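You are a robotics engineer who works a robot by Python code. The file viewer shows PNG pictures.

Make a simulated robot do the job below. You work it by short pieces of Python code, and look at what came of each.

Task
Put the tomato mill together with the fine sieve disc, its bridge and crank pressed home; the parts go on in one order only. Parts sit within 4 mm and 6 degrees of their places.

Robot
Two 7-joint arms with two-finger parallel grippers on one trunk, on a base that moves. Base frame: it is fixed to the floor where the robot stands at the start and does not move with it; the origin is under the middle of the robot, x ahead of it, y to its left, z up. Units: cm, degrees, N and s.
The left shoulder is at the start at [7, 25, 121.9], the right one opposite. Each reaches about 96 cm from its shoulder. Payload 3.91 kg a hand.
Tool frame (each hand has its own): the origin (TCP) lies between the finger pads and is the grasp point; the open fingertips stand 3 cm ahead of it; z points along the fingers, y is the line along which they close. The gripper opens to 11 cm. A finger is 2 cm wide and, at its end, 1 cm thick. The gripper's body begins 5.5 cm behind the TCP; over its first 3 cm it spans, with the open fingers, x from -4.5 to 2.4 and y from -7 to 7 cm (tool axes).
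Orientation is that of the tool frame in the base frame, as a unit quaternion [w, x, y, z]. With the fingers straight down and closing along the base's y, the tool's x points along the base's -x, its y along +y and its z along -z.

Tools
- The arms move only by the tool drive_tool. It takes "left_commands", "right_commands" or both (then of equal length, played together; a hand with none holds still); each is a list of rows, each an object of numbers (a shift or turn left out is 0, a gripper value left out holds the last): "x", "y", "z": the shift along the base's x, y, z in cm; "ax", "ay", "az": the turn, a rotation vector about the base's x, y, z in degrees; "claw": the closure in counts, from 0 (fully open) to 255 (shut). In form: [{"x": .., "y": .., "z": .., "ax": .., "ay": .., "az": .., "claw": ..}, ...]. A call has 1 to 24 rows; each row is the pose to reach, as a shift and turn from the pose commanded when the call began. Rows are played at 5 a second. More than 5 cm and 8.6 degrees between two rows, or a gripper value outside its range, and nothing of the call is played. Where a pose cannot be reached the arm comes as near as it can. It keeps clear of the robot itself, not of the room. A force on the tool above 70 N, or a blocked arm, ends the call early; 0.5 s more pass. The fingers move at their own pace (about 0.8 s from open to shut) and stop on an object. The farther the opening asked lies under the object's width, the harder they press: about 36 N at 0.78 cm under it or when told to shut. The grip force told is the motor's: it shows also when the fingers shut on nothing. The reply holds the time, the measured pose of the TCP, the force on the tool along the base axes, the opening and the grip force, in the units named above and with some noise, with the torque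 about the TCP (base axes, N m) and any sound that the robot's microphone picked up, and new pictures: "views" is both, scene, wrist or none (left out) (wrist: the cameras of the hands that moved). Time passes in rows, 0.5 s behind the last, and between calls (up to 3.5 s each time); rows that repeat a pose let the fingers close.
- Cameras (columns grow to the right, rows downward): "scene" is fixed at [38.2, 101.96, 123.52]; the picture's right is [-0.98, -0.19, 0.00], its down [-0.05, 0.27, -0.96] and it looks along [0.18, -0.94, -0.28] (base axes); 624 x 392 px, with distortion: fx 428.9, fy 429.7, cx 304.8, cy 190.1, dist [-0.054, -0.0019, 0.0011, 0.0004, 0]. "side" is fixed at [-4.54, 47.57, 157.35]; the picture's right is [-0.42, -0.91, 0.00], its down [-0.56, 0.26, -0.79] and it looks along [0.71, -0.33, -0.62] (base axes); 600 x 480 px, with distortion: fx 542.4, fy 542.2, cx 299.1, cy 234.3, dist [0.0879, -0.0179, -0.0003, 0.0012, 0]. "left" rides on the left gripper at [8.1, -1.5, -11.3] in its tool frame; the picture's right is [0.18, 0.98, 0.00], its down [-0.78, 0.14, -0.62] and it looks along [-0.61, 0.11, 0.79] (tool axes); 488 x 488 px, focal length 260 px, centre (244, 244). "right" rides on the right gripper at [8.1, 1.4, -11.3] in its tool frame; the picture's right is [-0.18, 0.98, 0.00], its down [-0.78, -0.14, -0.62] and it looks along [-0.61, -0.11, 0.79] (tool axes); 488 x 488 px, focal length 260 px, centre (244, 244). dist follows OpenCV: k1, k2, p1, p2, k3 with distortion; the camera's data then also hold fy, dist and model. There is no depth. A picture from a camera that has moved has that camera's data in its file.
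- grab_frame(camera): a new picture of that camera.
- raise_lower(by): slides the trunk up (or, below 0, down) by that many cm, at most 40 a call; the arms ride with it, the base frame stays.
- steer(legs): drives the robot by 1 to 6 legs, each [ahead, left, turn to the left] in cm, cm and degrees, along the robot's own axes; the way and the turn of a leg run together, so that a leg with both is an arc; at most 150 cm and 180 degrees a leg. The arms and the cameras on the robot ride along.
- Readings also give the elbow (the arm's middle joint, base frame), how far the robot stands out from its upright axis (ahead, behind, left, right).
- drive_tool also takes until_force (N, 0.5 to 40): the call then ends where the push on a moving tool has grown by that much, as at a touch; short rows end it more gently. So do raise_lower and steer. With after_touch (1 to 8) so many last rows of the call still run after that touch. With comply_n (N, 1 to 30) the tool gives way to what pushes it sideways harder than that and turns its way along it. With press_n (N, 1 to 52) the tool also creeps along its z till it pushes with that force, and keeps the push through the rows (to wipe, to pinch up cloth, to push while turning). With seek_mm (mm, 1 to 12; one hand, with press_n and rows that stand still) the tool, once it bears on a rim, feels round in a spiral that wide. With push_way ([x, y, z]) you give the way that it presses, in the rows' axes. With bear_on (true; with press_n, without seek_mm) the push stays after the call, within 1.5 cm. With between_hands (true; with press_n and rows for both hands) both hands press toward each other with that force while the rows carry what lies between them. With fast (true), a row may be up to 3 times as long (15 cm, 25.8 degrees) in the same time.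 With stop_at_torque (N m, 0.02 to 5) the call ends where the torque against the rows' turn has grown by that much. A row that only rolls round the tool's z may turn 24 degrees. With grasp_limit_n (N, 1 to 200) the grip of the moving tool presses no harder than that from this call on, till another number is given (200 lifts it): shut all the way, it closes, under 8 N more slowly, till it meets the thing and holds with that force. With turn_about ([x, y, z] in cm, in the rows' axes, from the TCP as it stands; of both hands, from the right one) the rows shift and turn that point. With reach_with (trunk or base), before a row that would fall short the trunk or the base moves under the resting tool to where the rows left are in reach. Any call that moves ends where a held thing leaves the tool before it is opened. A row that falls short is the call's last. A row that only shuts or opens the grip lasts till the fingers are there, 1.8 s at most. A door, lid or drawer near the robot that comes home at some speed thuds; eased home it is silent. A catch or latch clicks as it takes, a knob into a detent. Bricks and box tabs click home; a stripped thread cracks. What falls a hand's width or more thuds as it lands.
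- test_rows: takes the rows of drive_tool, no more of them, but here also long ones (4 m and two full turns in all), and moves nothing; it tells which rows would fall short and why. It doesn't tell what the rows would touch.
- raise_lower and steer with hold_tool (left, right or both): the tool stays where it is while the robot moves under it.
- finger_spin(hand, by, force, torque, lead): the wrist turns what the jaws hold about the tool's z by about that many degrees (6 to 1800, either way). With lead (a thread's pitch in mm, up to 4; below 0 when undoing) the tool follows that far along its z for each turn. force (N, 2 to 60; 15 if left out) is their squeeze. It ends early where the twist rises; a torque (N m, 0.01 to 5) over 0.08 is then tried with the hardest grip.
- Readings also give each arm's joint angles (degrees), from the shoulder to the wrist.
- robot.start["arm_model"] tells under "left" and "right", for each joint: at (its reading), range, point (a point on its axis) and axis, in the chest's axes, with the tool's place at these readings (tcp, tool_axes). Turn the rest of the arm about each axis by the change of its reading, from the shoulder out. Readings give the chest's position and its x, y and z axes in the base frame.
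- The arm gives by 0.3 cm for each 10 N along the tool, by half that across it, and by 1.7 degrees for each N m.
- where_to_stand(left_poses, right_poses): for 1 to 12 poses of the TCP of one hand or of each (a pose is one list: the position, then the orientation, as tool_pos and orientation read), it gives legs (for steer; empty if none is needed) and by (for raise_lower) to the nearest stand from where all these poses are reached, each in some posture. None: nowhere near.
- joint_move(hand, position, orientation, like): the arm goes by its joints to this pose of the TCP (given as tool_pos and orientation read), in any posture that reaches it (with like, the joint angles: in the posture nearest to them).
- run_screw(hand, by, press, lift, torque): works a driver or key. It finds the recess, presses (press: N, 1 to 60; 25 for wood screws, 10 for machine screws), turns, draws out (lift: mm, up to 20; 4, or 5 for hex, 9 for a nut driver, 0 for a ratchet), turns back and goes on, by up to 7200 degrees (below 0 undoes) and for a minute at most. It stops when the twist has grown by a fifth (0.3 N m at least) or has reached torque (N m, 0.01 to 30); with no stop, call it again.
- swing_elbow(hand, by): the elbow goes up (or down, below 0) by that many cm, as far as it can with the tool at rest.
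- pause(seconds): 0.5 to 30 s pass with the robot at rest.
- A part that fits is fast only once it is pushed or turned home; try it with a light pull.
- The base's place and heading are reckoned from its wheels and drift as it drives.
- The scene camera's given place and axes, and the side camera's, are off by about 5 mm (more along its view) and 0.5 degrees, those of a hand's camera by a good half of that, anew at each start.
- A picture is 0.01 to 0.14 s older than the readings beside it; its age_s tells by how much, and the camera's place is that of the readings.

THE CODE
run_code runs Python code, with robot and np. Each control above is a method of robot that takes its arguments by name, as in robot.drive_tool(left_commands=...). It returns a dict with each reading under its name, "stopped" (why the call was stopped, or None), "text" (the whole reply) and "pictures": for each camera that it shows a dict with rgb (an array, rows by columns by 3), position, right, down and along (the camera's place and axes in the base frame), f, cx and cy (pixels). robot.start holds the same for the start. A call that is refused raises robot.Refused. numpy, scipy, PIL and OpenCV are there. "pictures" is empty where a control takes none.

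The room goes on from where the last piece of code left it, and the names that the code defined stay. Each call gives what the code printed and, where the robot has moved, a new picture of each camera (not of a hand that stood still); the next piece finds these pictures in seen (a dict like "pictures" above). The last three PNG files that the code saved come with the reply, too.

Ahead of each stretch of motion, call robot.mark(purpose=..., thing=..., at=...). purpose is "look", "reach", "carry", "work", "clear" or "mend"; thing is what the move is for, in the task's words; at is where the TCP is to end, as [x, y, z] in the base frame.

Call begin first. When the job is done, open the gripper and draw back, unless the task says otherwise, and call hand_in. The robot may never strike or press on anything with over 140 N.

Request:
begin()

```text
The code runs in /workdir/runs/start0.
clock: 0.0
left_tool_pos: [39.82, 42.44, 117.86]
left_orientation: [0.0, 0.0, 1.0, 0.0]
left_force: [-0.8, 0.2, -0.3]
left_moment: [0.01, -0.01, -0.01]
left_finger_gap: 11.0
left_finger_force: 0.0
left_joint angles: [71.3, 81.3, -42.7, 124.2, 104.6, -115.1, 45.1]
left_elbow: [14.67, 64.12, 120.78]
right_tool_pos: [50.14, 1.23, 122.34]
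right_orientation: [0.0, 0.001, 1.0, -0.001]
right_force: [0.6, 0.2, 0.7]
right_moment: [0.02, 0.03, 0.01]
right_finger_gap: 10.99
right_finger_force: 0.1
right_joint angles: [112.0, 17.5, -86.9, 97.9, -67.9, 96.4, -97.7]
right_elbow: [42.74, -35.02, 136.63]
trunk travel left (down, up): [-65.4, 28.6]
robot x, y, heading: [0.11, 0.09, 0.0]
stands out: [54.6, 29.0, 72.3, 41.1]
chest position: [0.32, 0.16, 121.92]
chest axes: [[1.0, 0.0, -0.0033], [0.0, 1.0, -0.0016], [0.0033, 0.0016, 1.0]]
at 0 s; pictures: scene, right, left, side
```

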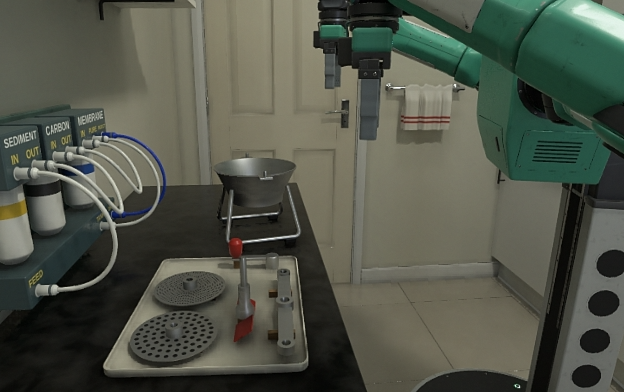

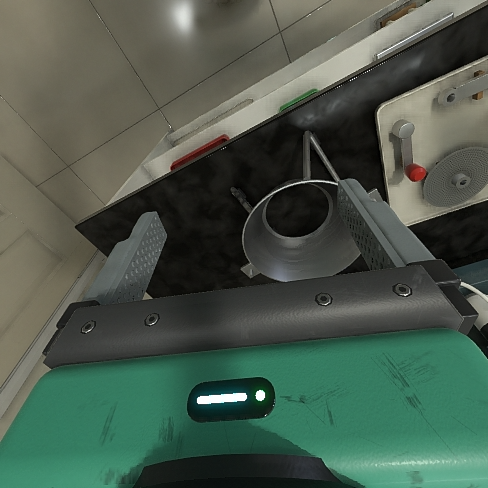

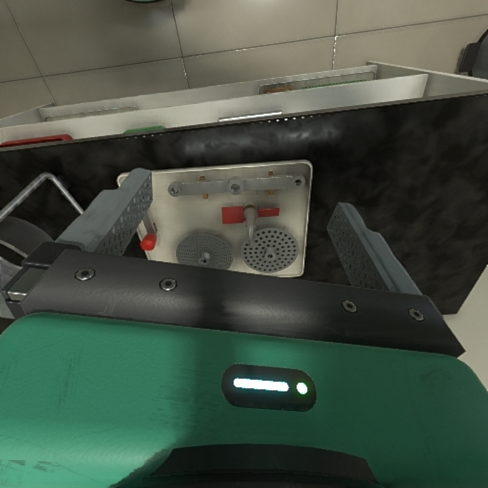

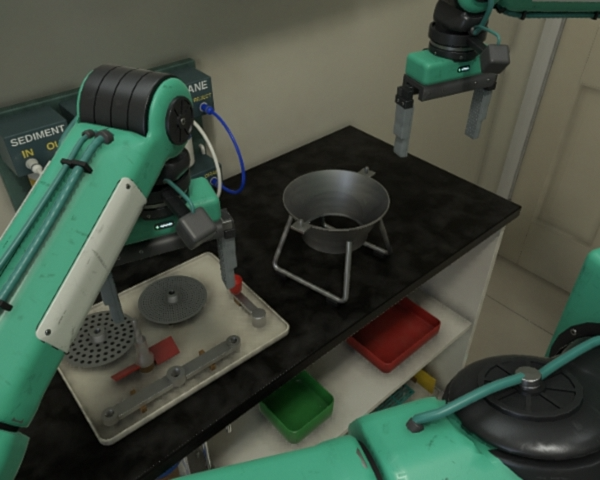

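```python
import numpy as np, cv2
from PIL import Image
print(robot.start.keys())
P=robot.start['pictures']
for k,v in P.items():
    print(k,{a:(b if a!='rgb' else b.shape) for a,b in v.items()})
def crop(p,box,s,name):
    im=Image.fromarray(p['rgb']).crop(box)
    im=im.resize((im.width*s,im.height*s),Image.BICUBIC); im.save(name)
crop(P['scene'],(90,140,330,392),4,'a.png')
crop(P['side'],(40,150,410,460),3,'b.png')
crop(P['left'],(110,150,330,290),5,'c.png')
print(robot.start['arm_model'])
```

```text
dict_keys(['stopped', 'text', 'clock', 'left_tool_pos', 'left_orientation', 'left_force', 'left_moment', 'left_finger_gap', 'left_finger_force', 'left_joint angles', 'left_elbow', 'right_tool_pos', 'right_orientation', 'right_force', 'right_moment', 'right_finger_gap', 'right_finger_force', 'right_joint angles', 'right_elbow', 'trunk travel left (down, up)', 'robot x, y, heading', 'stands out', 'chest position', 'chest axes', 'pictures', 'arm_model'])
scene {'position': array([ 38.2 , 101.96, 123.52]), 'right': array([-0.9815, -0.1914,  0.    ]), 'down': array([-0.0535,  0.2746, -0.9601]), 'along': array([ 0.1838, -0.9423, -0.2797]), 'f': 428.9, 'cx': 304.8, 'cy': 190.1, 'fy': 429.7, 'dist': array([-0.054 , -0.0019,  0.0011,  0.0004,  0.    ]), 'model': 'radial', 'age_s': 0.024, 'rgb': (392, 624, 3)}
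right {'position': array([ 42.02,   2.66, 133.5 ]), 'right': array([ 1.801e-01,  9.837e-01, -4.000e-04]), 'down': array([ 0.7762, -0.1418,  0.6144]), 'along': array([ 0.6043, -0.1109, -0.789 ]), 'f': 260.5, 'cx': 244.0, 'cy': 244.0, 'age_s': 0.049, 'rgb': (488, 488, 3)}
left {'position': array([ 31.78,  40.81, 129.21]), 'right': array([-1.789e-01,  9.838e-01, -1.000e-04]), 'down': array([0.7758, 0.1412, 0.6149]), 'along': array([ 0.605 ,  0.1099, -0.7886]), 'f': 260.5, 'cx': 244.0, 'cy': 244.0, 'age_s': 0.029, 'rgb': (488, 488, 3)}
side {'position': array([ -4.54,  47.57, 157.35]), 'right': array([-0.4169, -0.9089,  0.    ]), 'down': array([-0.5628,  0.2582, -0.7852]), 'along': array([ 0.7137, -0.3274, -0.6192]), 'f': 542.4, 'cx': 299.1, 'cy': 234.3, 'fy': 542.2, 'dist': array([ 0.0879, -0.0179, -0.0003,  0.0012,  0.    ]), 'model': 'radial', 'age_s': 0.033, 'rgb': (480, 600, 3)}
{'left': {'at': [71.32, 81.26, -42.69, 124.21, 104.63, -115.13, 45.06], 'range': [[-66.0, 170.0], [-23.0, 147.0], [-147.0, 147.0], [2.0, 144.0], [-164.0, 164.0], [-115.0, 115.0], [-172.0, 172.0]], 'point': [[6.6, 17.25, 0.08], [6.6, 24.81, 0.09], [8.33, 36.67, -0.47], [14.1, 64.14, -0.8], [22.87, 58.06, 4.72], [38.9, 41.92, 15.45], [38.93, 41.93, 9.95]], 'axis': [[0.0, -1.0, -0.0016], [0.3172, -0.0015, 0.9484], [-0.1441, -0.9885, 0.0466], [0.4739, -0.1103, -0.8737], [-0.6374, 0.6415, -0.4267], [-0.7076, -0.7066, -0.0055], [-0.0054, -0.0023, 1.0]], 'slides': [False, False, False, False, False, False, False], 'tcp': [39.01, 41.96, -3.55], 'tool_axes': [[-1.0, -0.0004, -0.0054], [-0.0004, 1.0, 0.0023], [0.0054, 0.0023, -1.0]]}, 'right': {'at': [111.99, 17.5, -86.85, 97.92, -67.88, 96.41, -97.74], 'range': [[-66.0, 170.0], [-23.0, 147.0], [-147.0, 147.0], [2.0, 144.0], [-164.0, 164.0], [-115.0, 115.0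], [-172.0, 172.0]], 'point': [[6.6, -17.63, 0.03], [6.6, -25.19, 0.02], [17.2, -28.81, 4.33], [42.44, -35.34, 14.73], [45.84, -24.02, 16.84], [49.19, 0.75, 19.72], [49.22, 0.76, 14.22]], 'axis': [[0.0, -1.0, -0.0016], [0.3775, 0.0015, -0.926], [0.8832, -0.3013, 0.3595], [-0.3922, -0.0538, 0.9183], [0.1331, 0.9845, 0.1145], [-0.9909, 0.1346, -0.0052], [0.0055, 0.0022, -1.0]], 'slides': [False, False, False, False, False, False, False], 'tcp': [49.29, 0.79, 0.72], 'tool_axes': [[-1.0, 0.0, -0.0055], [0.0, 1.0, 0.0022], [0.0055, 0.0022, -1.0]]}}
at 0 s; pictures: a.png, b.png, c.png
```

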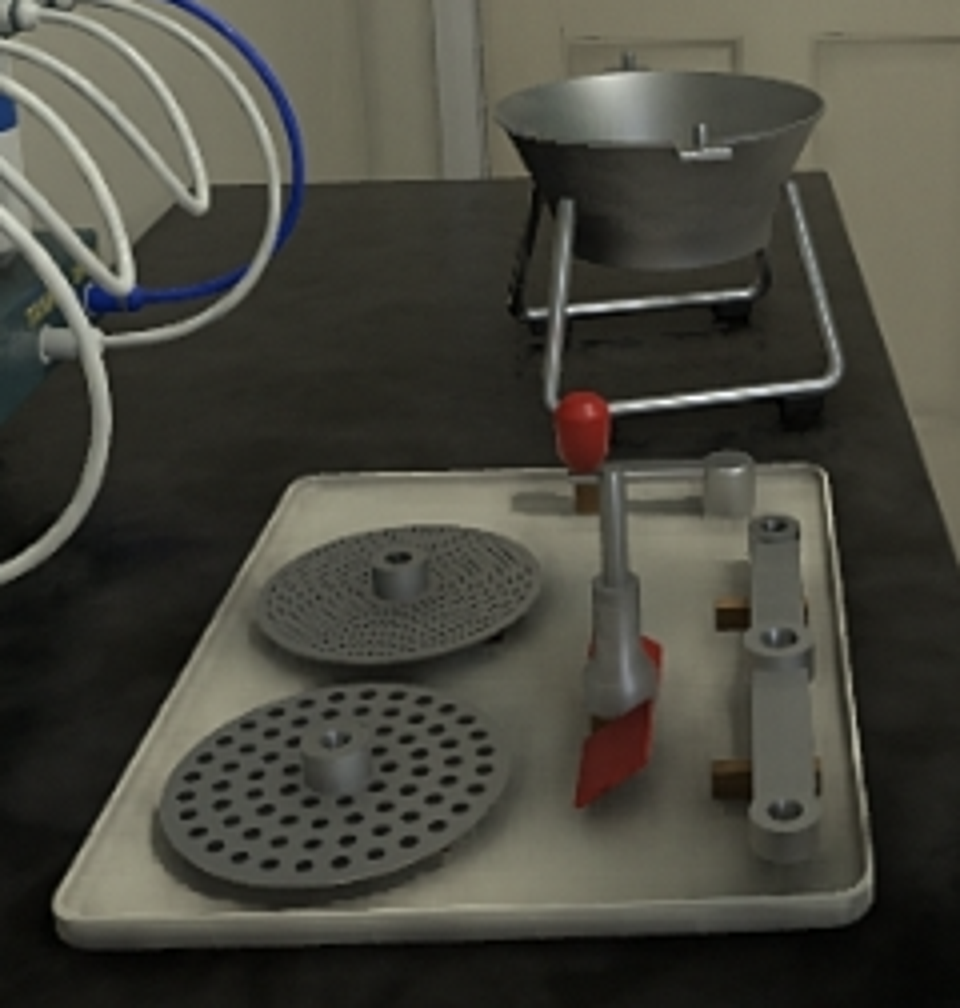

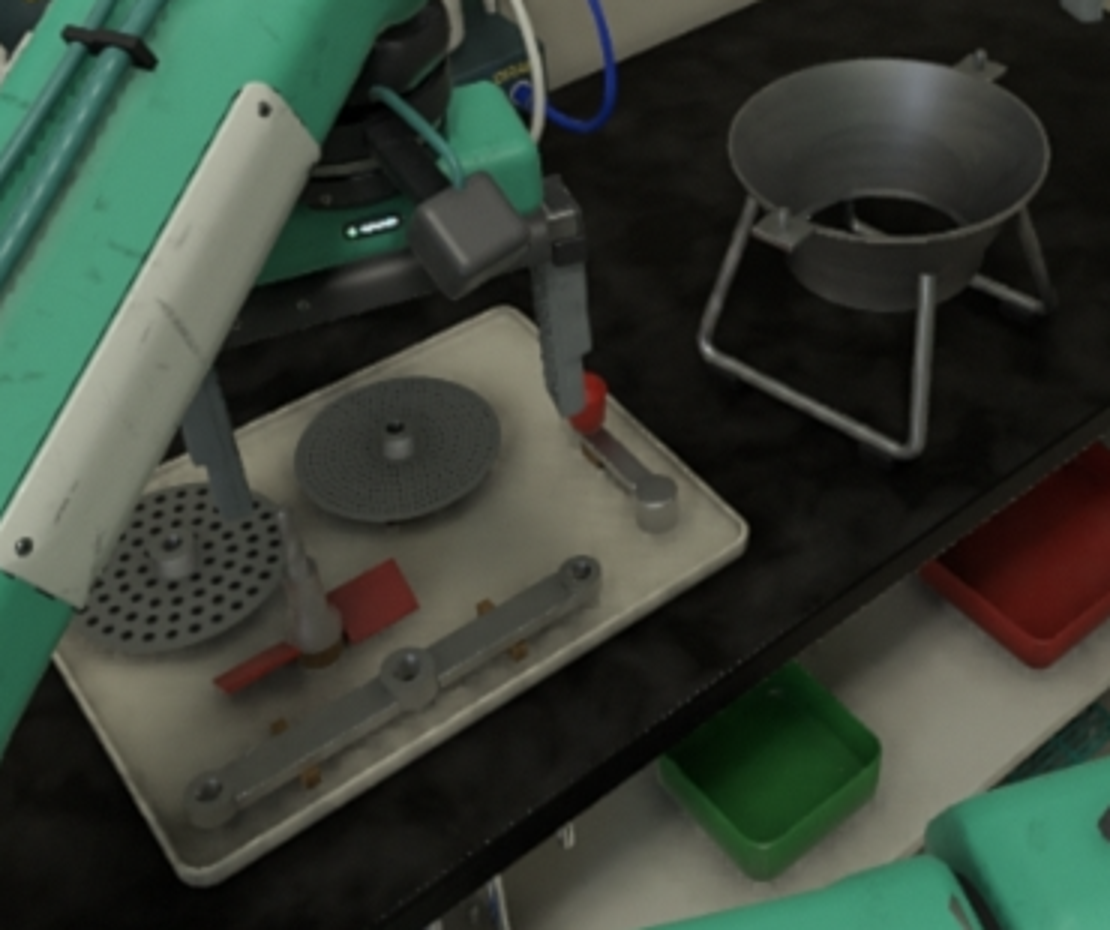

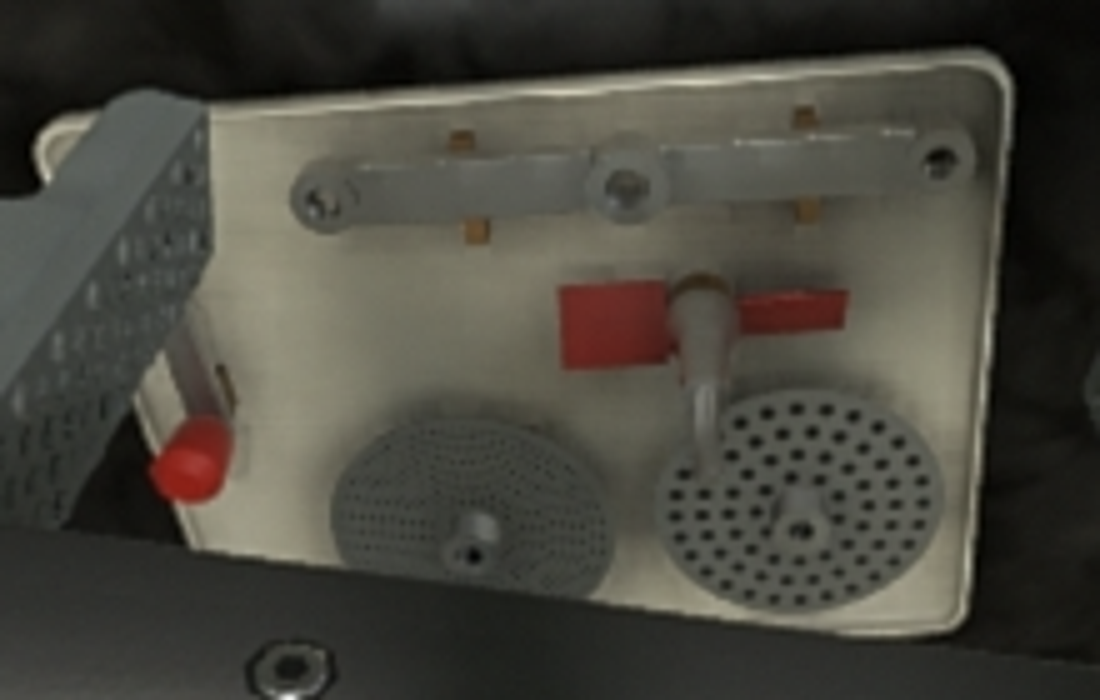

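```python
def cam_K(p):
    return np.array([[p['f'],0,p['cx']],[0,p.get('fy',p['f']),p['cy']],[0,0,1.]])
def cam_R(p):
    return np.array([p['right'],p['down'],p['along']],float)
def ray(p,uv):
    d=p.get('dist',None)
    n=cv2.undistortPoints(np.array([[uv]],float),cam_K(p),None if d is None else np.array(d,float))[0,0]
    v=cam_R(p).T@np.array([n[0],n[1],1.]); return np.array(p['position'],float),v/np.linalg.norm(v)
def proj(p,X):
    X=np.atleast_2d(np.array(X,float)); c=(X-p['position'])@cam_R(p).T
    d=p.get('dist',None)
    uv,_=cv2.projectPoints(c,np.zeros(3),np.zeros(3),cam_K(p),np.zeros(5) if d is None else np.array(d,float))
    return uv[:,0]
def onz(p,uv,z):
    o,v=ray(p,uv); return o+v*(z-o[2])/v[2]
def tri(obs):
    A=np.zeros((3,3));b=np.zeros(3)
    for p,uv in obs:
        o,v=ray(p,uv);M=np.eye(3)-np.outer(v,v);A+=M;b+=M@o
    X=np.linalg.solve(A,b)
    return X,[np.round(proj(p,X)[0]-uv,1) for p,uv in obs]
def avg(cam,n=6):
    ps=[]
    for i in range(n):
        r=robot.grab_frame(camera=cam)
        ps.append(r['pictures'][cam])
    p=dict(ps[-1]); p['rgb']=np.mean([q['rgb'].astype(float) for q in ps],0).round().astype(np.uint8)
    for k in ('position','right','down','along'): p[k]=np.mean([q[k] for q in ps],0)
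    return p
from PIL import ImageDraw
def zoom(p,box,s,name,gain=1.0,pts=None,step=10,gamma=1.0):
    a=p['rgb'].astype(float)/255
    a=(np.clip(a*gain,0,1)**gamma*255).astype(np.uint8)
    im=Image.fromarray(a).crop(box); im=im.resize((im.width*s,im.height*s),Image.BICUBIC)
    d=ImageDraw.Draw(im)
    for u in range((box[0]//step+1)*step,box[2],step):
        x=(u-box[0]+.5)*s; d.line([x,0,x,8],fill=(255,255,0)); d.text((x+2,8),str(u),fill=(255,255,0))
    for v in range((box[1]//step+1)*step,box[3],step):
        y=(v-box[1]+.5)*s; d.line([0,y,8,y],fill=(255,255,0)); d.text((10,y-5),str(v),fill=(255,255,0))
    if pts is not None:
        for u,v in pts:
            x=(u-box[0]+.5)*s;y=(v-box[1]+.5)*s; d.ellipse([x-1.2,y-1.2,x+1.2,y+1.2],fill=(0,255,255))
    im.save(name)
def unz(box,s,xy): return (xy[0]/s+box[0]-.5, xy[1]/s+box[1]-.5)
A0={c:avg(c) for c in ['scene','side','left','right']}
r=robot.grab_frame(camera='scene'); print(r['text'])
zoom(A0['scene'],(200,145,320,255),9,'a.png',1.4)
zoom(A0['side'],(265,155,405,310),7,'b.png',1.6)
zoom(A0['right'],(220,110,400,300),6,'c.png',1.4)
```

```text
taken
at 0 s; pictures: a.png, b.png, c.png
```

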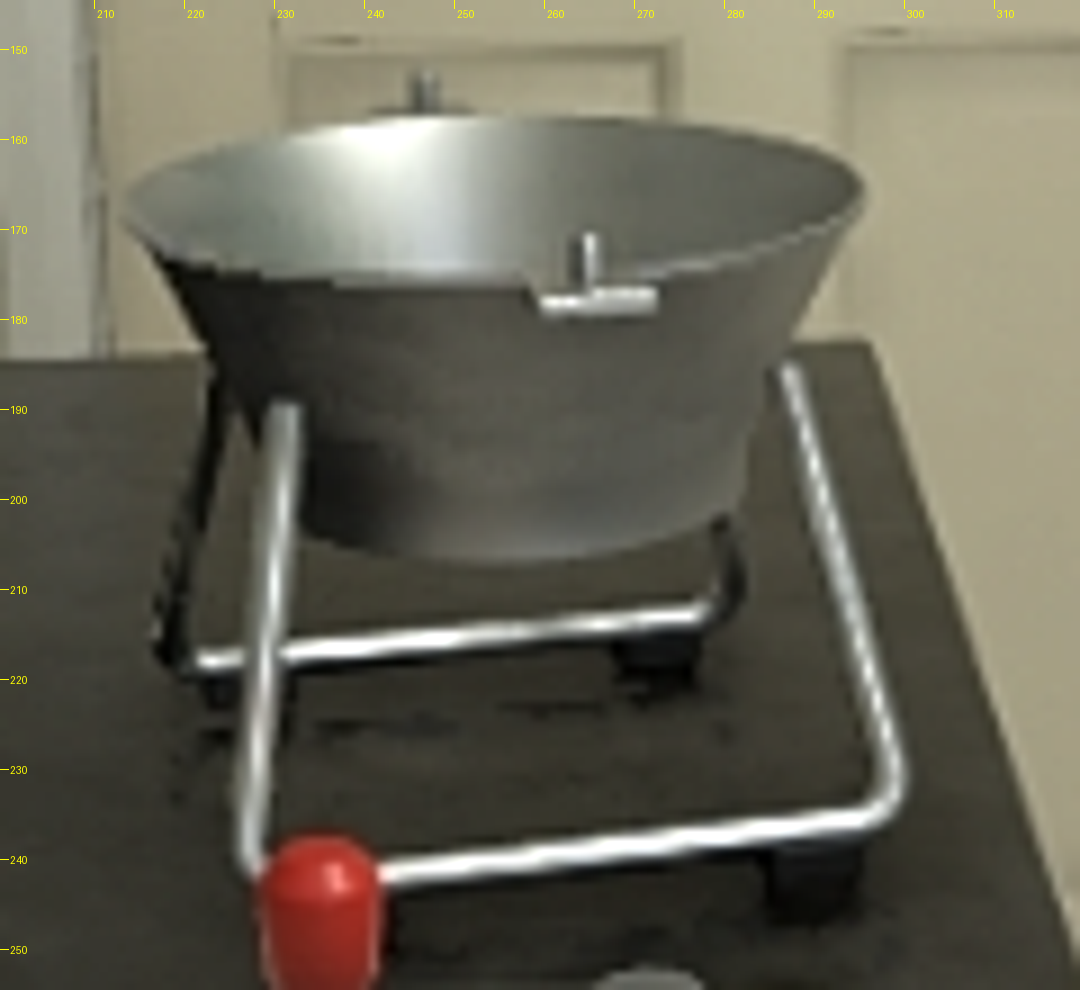

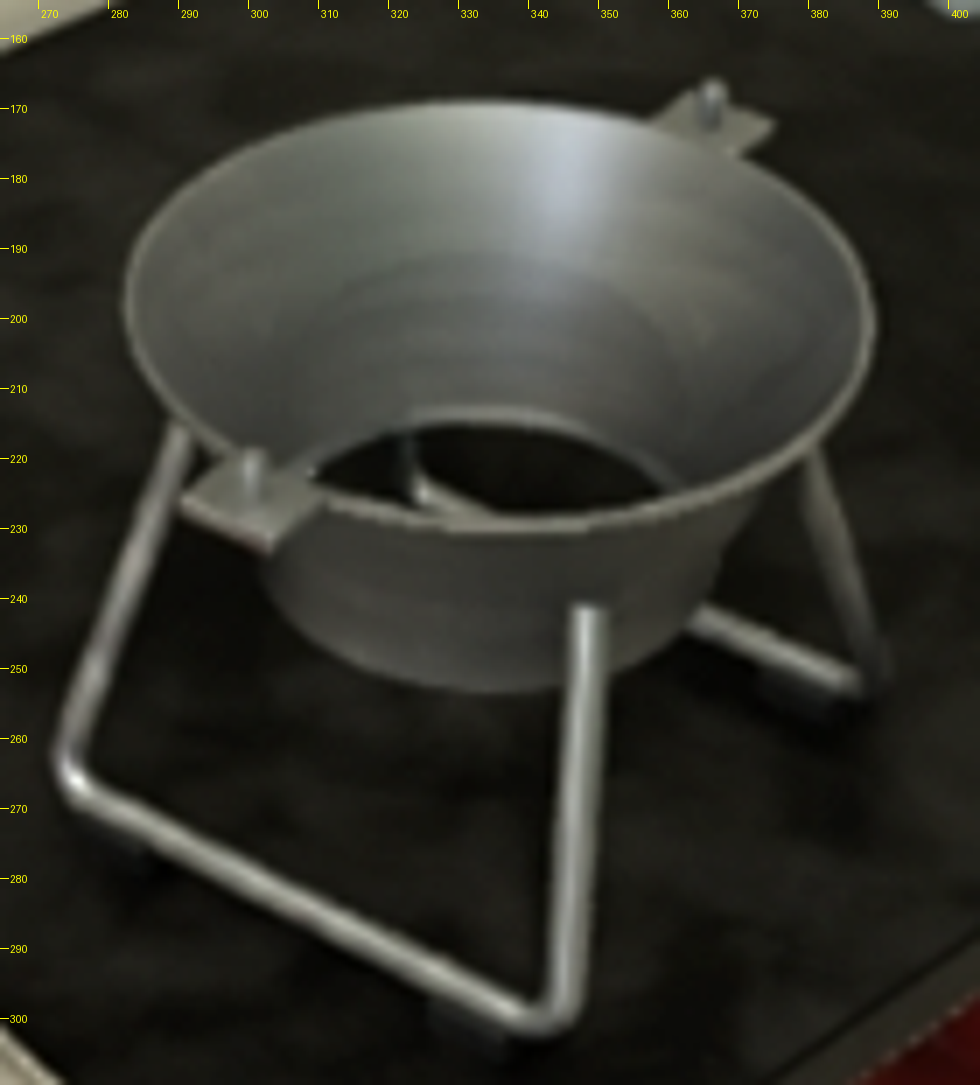

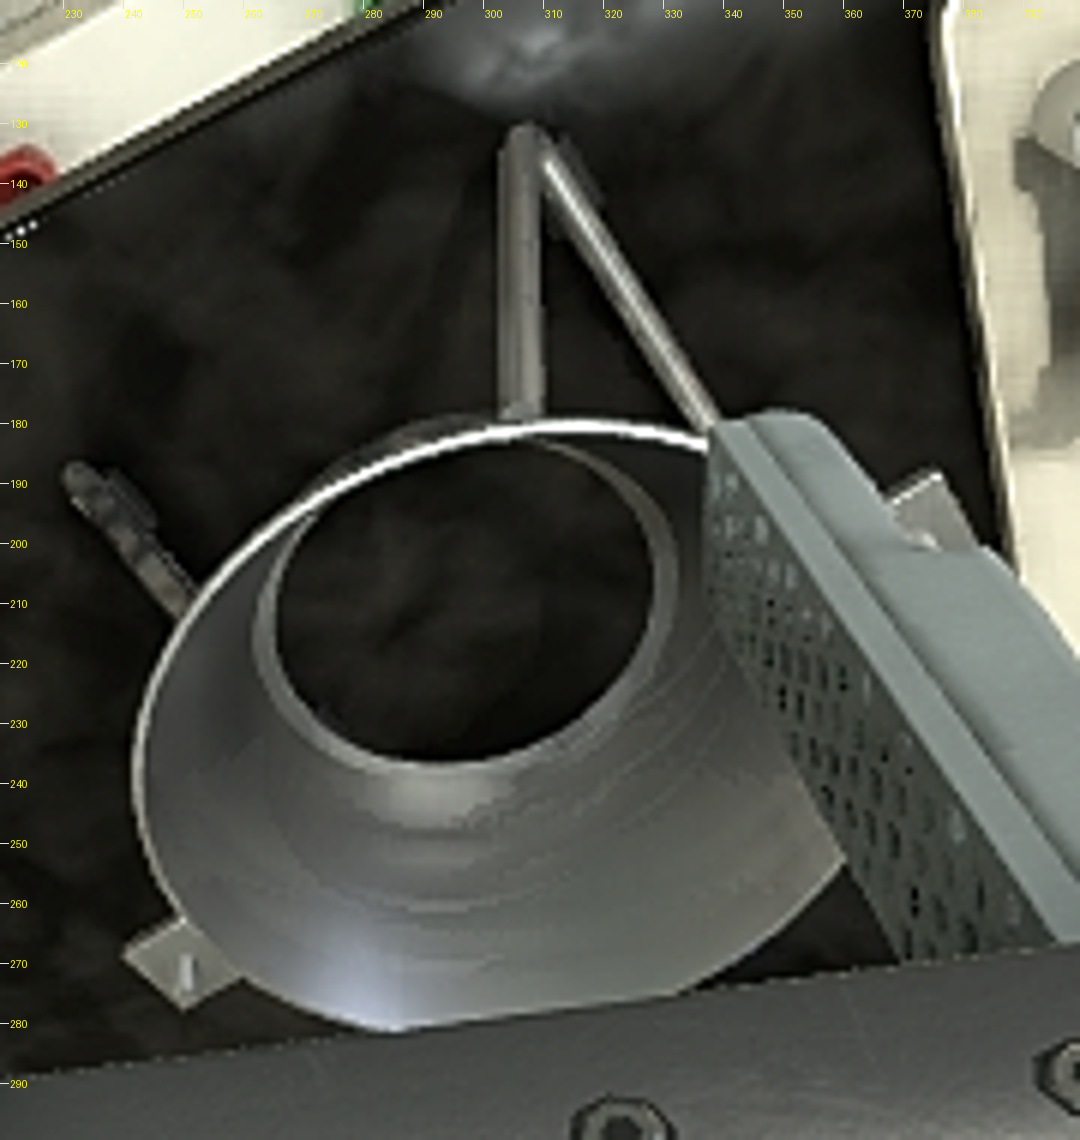

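```python
zoom(A0['scene'],(120,230,320,380),6,'a.png',1.4)
zoom(A0['side'],(60,255,300,450),5,'b.png',1.6)
zoom(A0['right'],(370,60,488,230),7,'c.png',1.1)
```

```text
at 0 s; pictures: a.png, b.png, c.png
```

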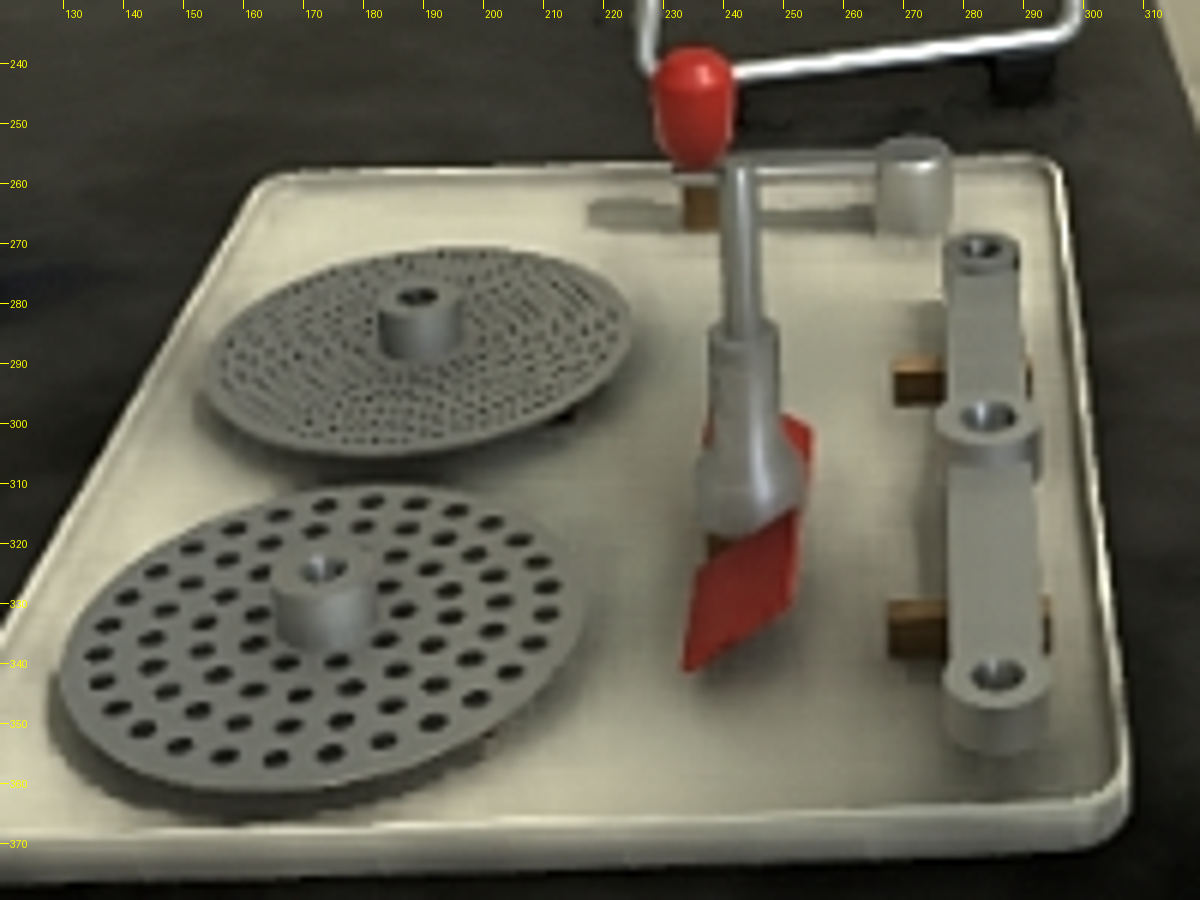

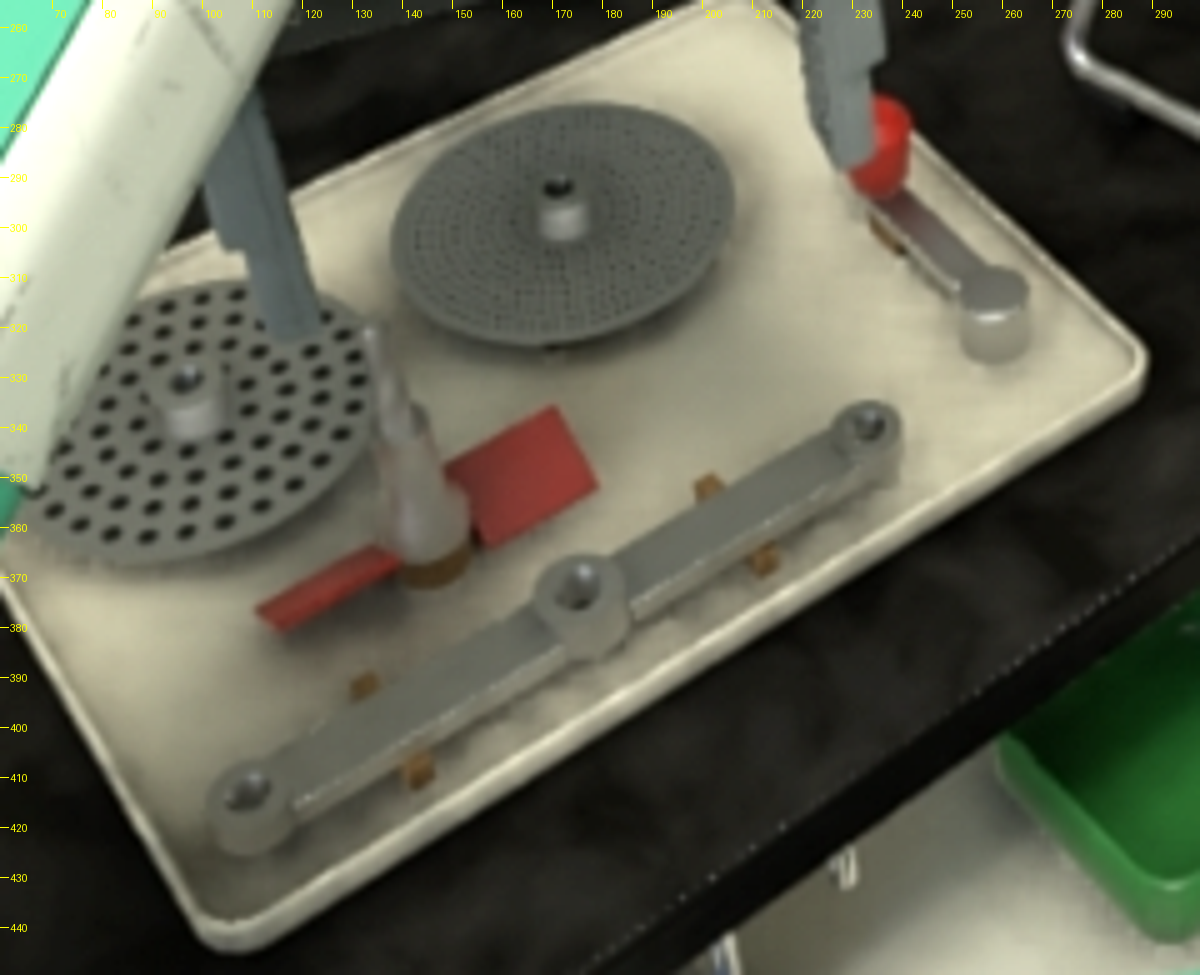

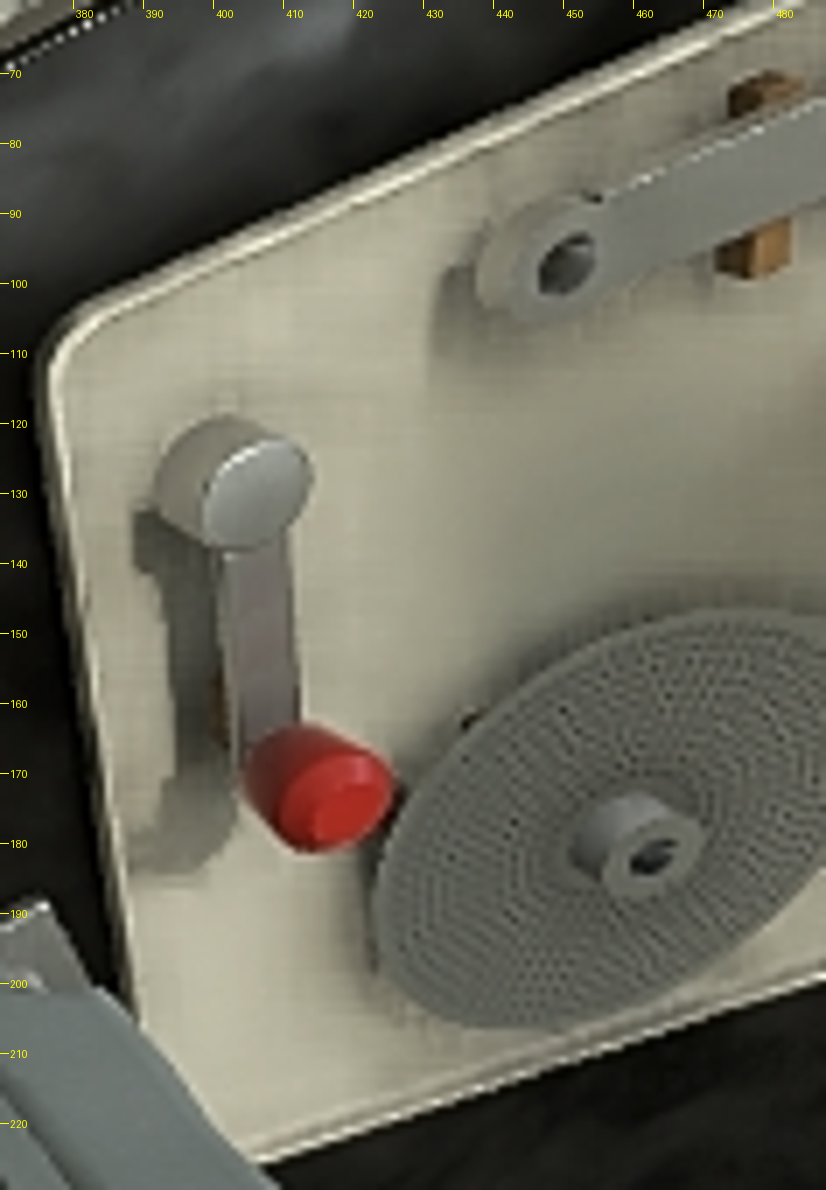

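```python
zoom(A0['left'],(130,155,320,285),6,'a.png',1.3)
zoom(A0['scene'],(215,230,305,355),9,'b.png',1.5)
zoom(A0['side'],(100,310,200,400),10,'c.png',1.8)
```

```text
at 0 s; pictures: a.png, b.png, c.png
```

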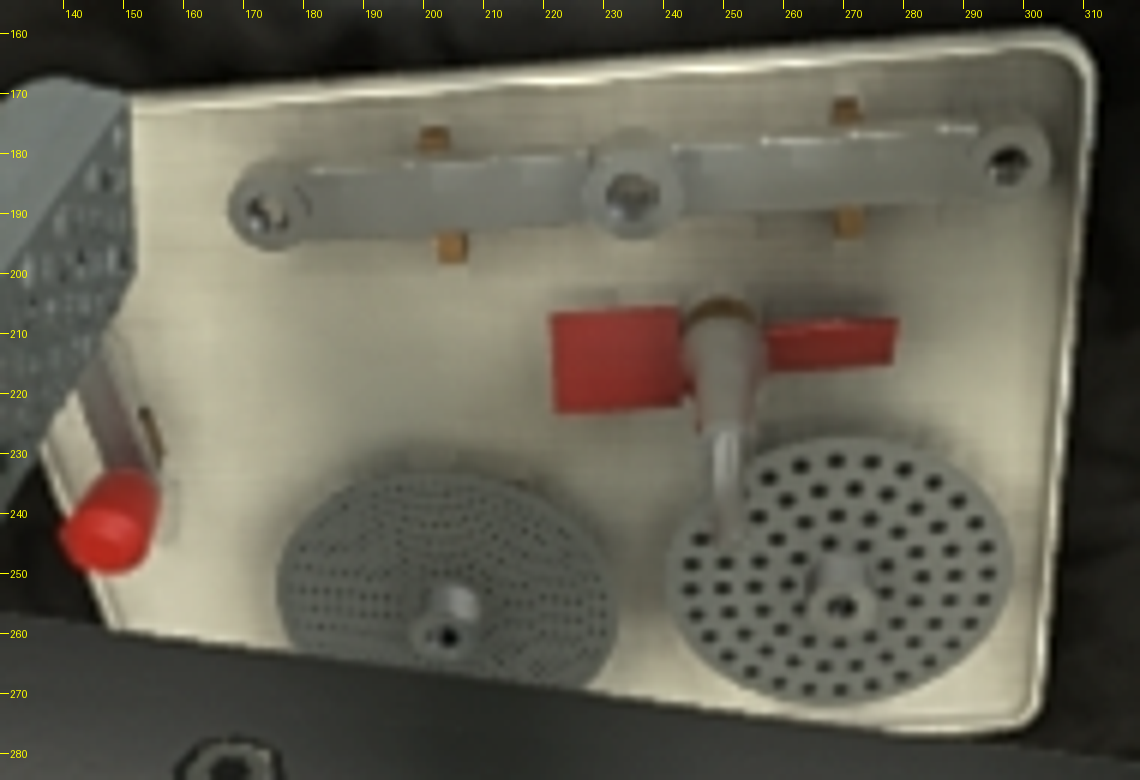

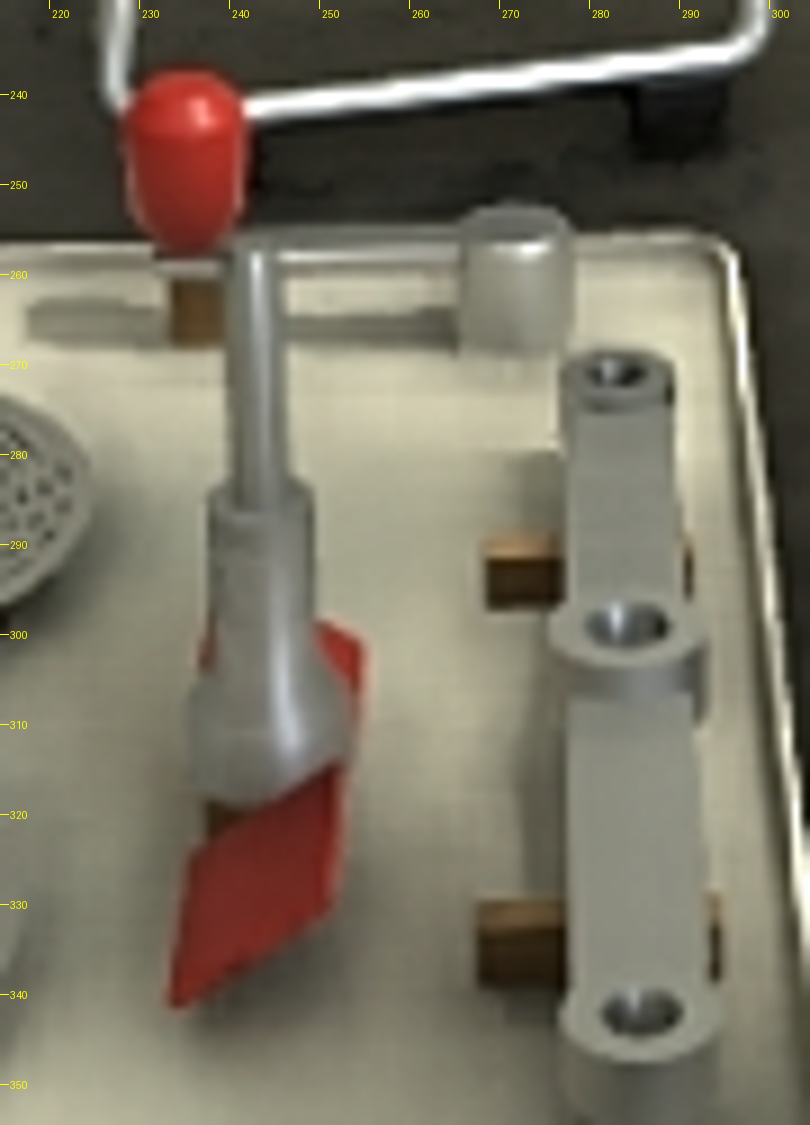

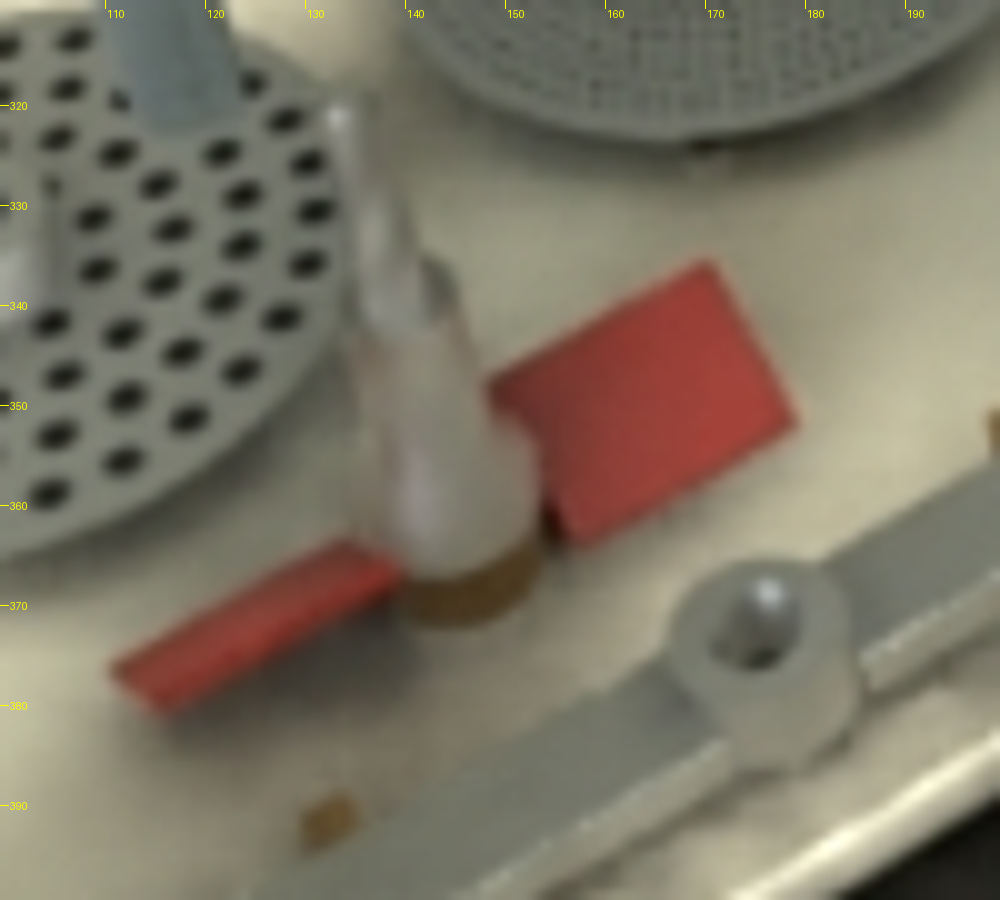

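```python
from scipy.optimize import least_squares
from scipy.spatial.transform import Rotation as Rot
F={
'fine':dict(scene=(189.0,278.8),side=(171.1,291.9),right=(462.8,181.8),left=(203.3,260.5)),
'coarse':dict(scene=(173.3,324.2),side=(96.9,330.1),left=(269.7,255.5)),
'bR':dict(scene=(283.0,270.8),side=(233.1,339.1),right=(450.5,97.4),left=(173.8,190.0)),
'bC':dict(scene=(284.2,298.8),side=(174.9,371.3),left=(234.8,187.2)),
'bL':dict(scene=(285.8,342.0),side=(109.1,412.5),left=(297.7,181.8)),
'chub':dict(scene=(271.7,254.6),side=(258.3,312.5),right=(406.4,130.1)),
'knob':dict(scene=(235.3,238.9),right=(419.2,175.6),left=(146.2,245.3)),
'spin':dict(scene=(242.8,256.5),side=(134.0,320.5),left=(250.8,243.7)),
'pinN':dict(scene=(264.4,170.5),side=(300.4,219.5)),
'pinF':dict(scene=(246.6,152.5),side=(366.4,166.8),right=(250.7,274.5)),
'bl1':dict(scene=(233.3,341.5),side=(110.3,376.3),left=(278.2,214.7)),
'bl2':dict(scene=(251.5,330.0),side=(115.7,381.0),left=(279.2,207.5)),
'bl3':dict(scene=(255.0,301.3),side=(179.2,351.7),left=(221.2,206.7)),
'bl4':dict(side=(170.5,335.4),left=(221.8,223.3)),
'lugF1':dict(side=(375.5,172.2),right=(239.8,268.8)),
'lugN1':dict(side=(303.0,231.3),scene=(272.5,176.5),right=(376.0,188.0)),
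}
def adj(p,d):
    q=dict(p); R=Rot.from_rotvec(np.radians(d[3:])).as_matrix()
    q['position']=np.array(p['position'])+d[:3]
    for k in ('right','down','along'): q[k]=R@np.array(p[k])
    return q
def bundle(cams,F,sig,px=0.5):
    cn=list(cams); fn=list(F)
    X0=[tri([(cams[c],uv) for c,uv in F[f].items()])[0] for f in fn]
    def res(x):
        cs={c:adj(cams[c],x[6*i:6*i+6]) for i,c in enumerate(cn)}
        X=x[6*len(cn):].reshape(-1,3); r=[]
        for i,c in enumerate(cn):
            r+=list(x[6*i:6*i+3]/sig[c][0])+list(x[6*i+3:6*i+6]/sig[c][1])
        for j,f in enumerate(fn):
            for c,uv in F[f].items(): r+=list((proj(cs[c],X[j])[0]-uv)/px)
        return np.array(r)
    s=least_squares(res,np.r_[np.zeros(6*len(cn)),np.ravel(X0)],loss='soft_l1')
    x=s.x; cs={c:adj(cams[c],x[6*i:6*i+6]) for i,c in enumerate(cn)}
    X=dict(zip(fn,x[6*len(cn):].reshape(-1,3)))
    for i,c in enumerate(cn): print(c,np.round(x[6*i:6*i+6],2))
    for f in fn: print(f,np.round(X[f],2),{c:np.round(proj(cs[c],X[f])[0]-uv,1).tolist() for c,uv in F[f].items()})
    return cs,X
C0,X0=bundle(A0,F,dict(scene=(.4,.4),side=(.4,.4),left=(.2,.25),right=(.2,.25)))
print(np.linalg.norm(X0['bR']-X0['bL']),np.linalg.norm(X0['pinN']-X0['pinF']))
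d=X0['bL']-X0['bR'];print(np.degrees(np.arctan2(d[1],d[0])))
d=X0['pinN']-X0['pinF'];print(np.degrees(np.arctan2(d[1],d[0])),(X0['pinN']+X0['pinF'])/2)
```

```text
scene [-0.72 -0.27 -0.13 -0.3   0.21 -0.22]
side [-0.07 -0.    0.19  0.19  0.06  0.01]
left [ 0.29  0.16  0.03  0.01 -0.18  0.14]
right [-0.06 -0.07 -0.04  0.02 -0.   -0.12]
fine [69.92 39.15 87.79] {'scene': [-0.0, 0.1], 'side': [0.3, -0.2], 'right': [0.2, 0.2], 'left': [0.1, -0.4]}
coarse [66.   52.64 87.91] {'scene': [-0.1, -0.1], 'side': [-0.1, 0.2], 'left': [-0.1, 0.0]}
bR [54.53 32.69 87.81] {'scene': [0.1, -0.2], 'side': [0.0, 0.3], 'right': [-0.0, 0.2], 'left': [0.1, 0.0]}
bC [51.87 43.02 88.25] {'scene': [-0.2, -0.2], 'side': [0.1, 0.3], 'left': [0.1, 0.1]}
bL [49.16 53.34 87.87] {'scene': [0.0, -0.1], 'side': [-0.1, 0.3], 'left': [-0.2, 0.2]}
chub [58.22 26.8  88.02] {'scene': [0.1, -0.1], 'side': [-0.1, 0.1], 'right': [-0.1, 0.1]}
knob [65.01 28.53 91.42] {'scene': [-0.0, 0.1], 'right': [-0.0, -0.4], 'left': [-0.1, 0.6]}
spin [57.05 46.7  96.58] {'scene': [0.5, 0.7], 'side': [0.2, -1.0], 'left': [0.3, 0.2]}
pinN [ 62.27  16.81 102.41] {'scene': [0.0, 0.0], 'side': [-0.0, -0.0]}
pinF [ 72.38  -1.91 102.32] {'scene': [0.0, -0.1], 'side': [0.0, 0.2], 'right': [0.0, 0.2]}
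bl1 [57.1  52.28 86.07] {'scene': [-0.1, -0.1], 'side': [-0.0, 0.2], 'left': [-0.1, -0.0]}
bl2 [54.53 51.58 87.8 ] {'scene': [0.2, 0.2], 'side': [-0.2, -0.6], 'left': [-0.1, -0.3]}
bl3 [57.28 41.24 86.11] {'scene': [-0.1, -0.0], 'side': [0.1, -0.1], 'left': [0.2, -0.2]}
bl4 [60.25 41.8  87.28] {'side': [0.0, 0.0], 'left': [0.0, 0.0]}
lugF1 [ 71.87  -3.71 101.02] {'side': [-0.2, -0.3], 'right': [-0.2, -0.3]}
lugN1 [ 60.45  17.16 101.28] {'side': [0.1, -0.1], 'scene': [-0.1, 0.0], 'right': [0.0, -0.1]}
21.337680698760366 21.281026235780264
104.5682037948006
118.36514417358929 [ 67.32126032   7.45197125 102.36364234]
at 0 s; pictures: none, as the robot has not moved
```

```python
def circ(c,r,n=72):
    t=np.linspace(0,2*np.pi,n,endpoint=False)
    return np.c_[c[0]+r*np.cos(t),c[1]+r*np.sin(t),np.full(n,c[2])]
def fitcirc(obs,x0,fix=None):
    def res(x):
        r=[]
        for p,pts in obs:
            uv=proj(p,circ(x[:3],x[3],720))
            for q in pts:
                d=np.linalg.norm(uv-q,axis=1);i=d.argmin()
                t=uv[(i+1)%720]-uv[i-1];t/=np.linalg.norm(t)
                e=np.array(q)-uv[i]; r.append(t[0]*e[1]-t[1]*e[0])
        if fix:
            for i,v in fix.items(): r.append((x[i]-v)*100)
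        return np.array(r)
    s=least_squares(res,x0,diff_step=1e-4); return s.x,np.round(s.fun,1)
bs=(200,145);bd=(265,155);br=(220,110)
rim=[(C0['scene'],[unz(bs,9,q) for q in [(124,203),(864,187),(500,117),(300,133),(720,128),(400,287),(750,252),(220,268)]]),
(C0['side'],[unz(bd,7,q) for q in [(123,302),(877,322),(490,98),(300,132),(510,532),(700,506),(800,456),(170,412),(800,192)]]),
(C0['right'],[unz(br,6,q) for q in [(131,780),(580,419),(400,450),(200,595),(300,1006),(780,918)]])]
print(fitcirc(rim,[67.3,7.4,101.2,9.6]))
inner=[(C0['right'],[unz(br,6,q) for q in [(276,630),(445,761),(656,580),(600,690),(320,720),(600,475),(300,545)]]),
(C0['side'],[unz(bd,7,q) for q in [(490,423),(400,432),(330,463),(600,447),(655,488)]])]
print(fitcirc(inner,[67.3,7.4,94,5.6]))
print(fitcirc(inner,[67.3,7.4,94,5.6],{0:67.32,1:7.45}))
outer=[(C0['right'],[unz(br,6,q) for q in [(254,635),(679,580),(615,708),(300,735)]]),
(C0['side'],[unz(bd,7,q) for q in [(490,405)]])]
print(fitcirc(outer,[67.3,7.4,94,6.4],{0:67.32,1:7.45}))
disc=[(C0['scene'],[unz((120,230),6,q) for q in [(460,247),(300,275),(633,320),(201,382),(370,452),(550,410)]]),
(C0['side'],[unz((60,255),5,q) for q in [(590,102),(390,250),(735,200),(520,342),(680,295),(450,150)]]),
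(C0['left'],[unz((130,155),6,q) for q in [(440,471),(276,590),(619,605),(330,508),(560,510)]]),
(C0['right'],[unz((370,60),7,q) for q in [(740,610),(375,920),(520,1028),(500,700),(720,960)]])]
print(fitcirc(disc,[69.9,39.1,86,6.4]))
# tray & table
print('tray corner',tri([(C0['side'],unz((60,255),5,(225,922))),(C0['scene'],unz((120,230),6,(1113,792))),(C0['left'],unz((130,155),6,(1078,48)))]))
print('table corner',tri([(C0['side'],(521,207)),(C0['scene'],unz(bs,9,(868,342))),(C0['right'],(75,224))]))
print('block',tri([(C0['side'],unz((60,255),5,(364,683))),(C0['scene'],unz((120,230),6,(905,607))),(C0['left'],unz((130,155),6,(848,225)))]))
```

```text
(array([ 67.40586516,   7.36063391, 101.01609147,   9.7632141 ]), array([-0.8, -0.4,  0.2,  0.2,  0.3,  0.2, -0.6,  0.2,  0.2,  0.4,  0.7,
       -0.2,  0.4,  0.7,  0.6,  0.3,  0.5, -0.1, -0.2, -0.3, -0.8,  0. ,
       -0.3]))
(array([67.35419919,  7.47694759, 93.01332609,  5.54613192]), array([ 0.2, -0. ,  0.7, -0.7,  0.4, -0.1, -0.4,  0. , -0.1, -0.2,  0.2,
       -0.2]))
(array([67.32006556,  7.45041687, 93.04668482,  5.53660717]), array([ 0.1,  0.1,  0.8, -0.6,  0.3, -0. , -0.5, -0.1, -0.1, -0.1,  0.1,
       -0.3,  0. ,  0. ]))
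(array([67.32002699,  7.44997553, 93.13827432,  6.28901024]), array([-0.3,  0.2, -0.3,  0.5, -0.1,  0. , -0. ]))
(array([69.94104273, 39.16935982, 86.32371978,  6.13712787]), array([-0. ,  0.5,  0.4,  0.3, -0.1, -0.5, -0.2,  0.3,  0.1,  0.4,  0.7,
       -0.4, -0.3,  0.2,  0.1, -1.5, -0.1, -0.4,  0.2, -0.5,  0.6, -0.1]))
tray corner (array([46.23849691, 54.70865784, 86.25434187]), [array([0.1, 1. ]), array([ 0.1, -0.3]), array([-0.2,  0.8])])
table corner (array([ 67.41780752, -40.97376616,  84.23981728]), [array([ 0. , -0.1]), array([0.8, 0.4]), array([0.6, 1.4])])
block (array([52.35930678, 49.62326319, 86.70781869]), [array([ 0.3, -0.1]), array([-0.1,  0.1]), array([0.2, 0. ])])
at 0 s; pictures: none, as the robot has not moved
```

```python
R0=Rot.from_quat([0,1,0,0])  # xyzw : fingers down
def q2R(q): return Rot.from_quat([q[1],q[2],q[3],q[0]])
def Ryaw(y): return Rot.from_euler('z',y,degrees=True)*R0
def claw(gap): return float(np.clip(255*(1-gap/11.),0,255))
st={'left':dict(p=np.array(robot.start['left_tool_pos']),R=q2R(robot.start['left_orientation']),c=0.),
    'right':dict(p=np.array(robot.start['right_tool_pos']),R=q2R(robot.start['right_orientation']),c=0.)}
def row(h,p,R,c=None):
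    d=np.array(p)-st[h]['p']; a=(R*st[h]['R'].inv()).as_rotvec(degrees=True)
    r=dict(x=float(d[0]),y=float(d[1]),z=float(d[2]),ax=float(a[0]),ay=float(a[1]),az=float(a[2]))
    if c is not None: r['claw']=float(c)
    return r
seq=[((69.9,39.2,97),0),((69.9,39.2,89.6),0),((69.9,35,108),0),((67.35,7.45,108),0),((67.35,7.45,96.5),0),((67.35,7.45,108),0),
((57,46.7,104),0),((57,46.7,93),0),((57,46.7,112),0),((67.35,7.45,113),0),((67.35,7.45,100),0),((67.35,7.45,112),0),
((51.9,43,100),-75),((51.9,43,89.5),-75),((51.9,43,110),-75),((67.35,7.45,111),-61.6),((67.35,7.45,104),-61.6),((67.35,7.45,111),-61.6),((58.2,26.8,108),14),((58.2,26.8,89),14),((58.2,26.8,110),14),((67.35,7.45,111),14),((67.35,7.45,106),14)]
t=robot.test_rows(left_commands=[row('left',p,Ryaw(y)) for p,y in seq]); print(t['text'])
```

```text
Traceback (most recent call last):
  File "code7", line 16, in <module>
    t=robot.test_rows(left_commands=[row('left',p,Ryaw(y)) for p,y in seq]); print(t['text'])
Refused: row 20 goes too far
at 0 s; pictures: scene, side
```

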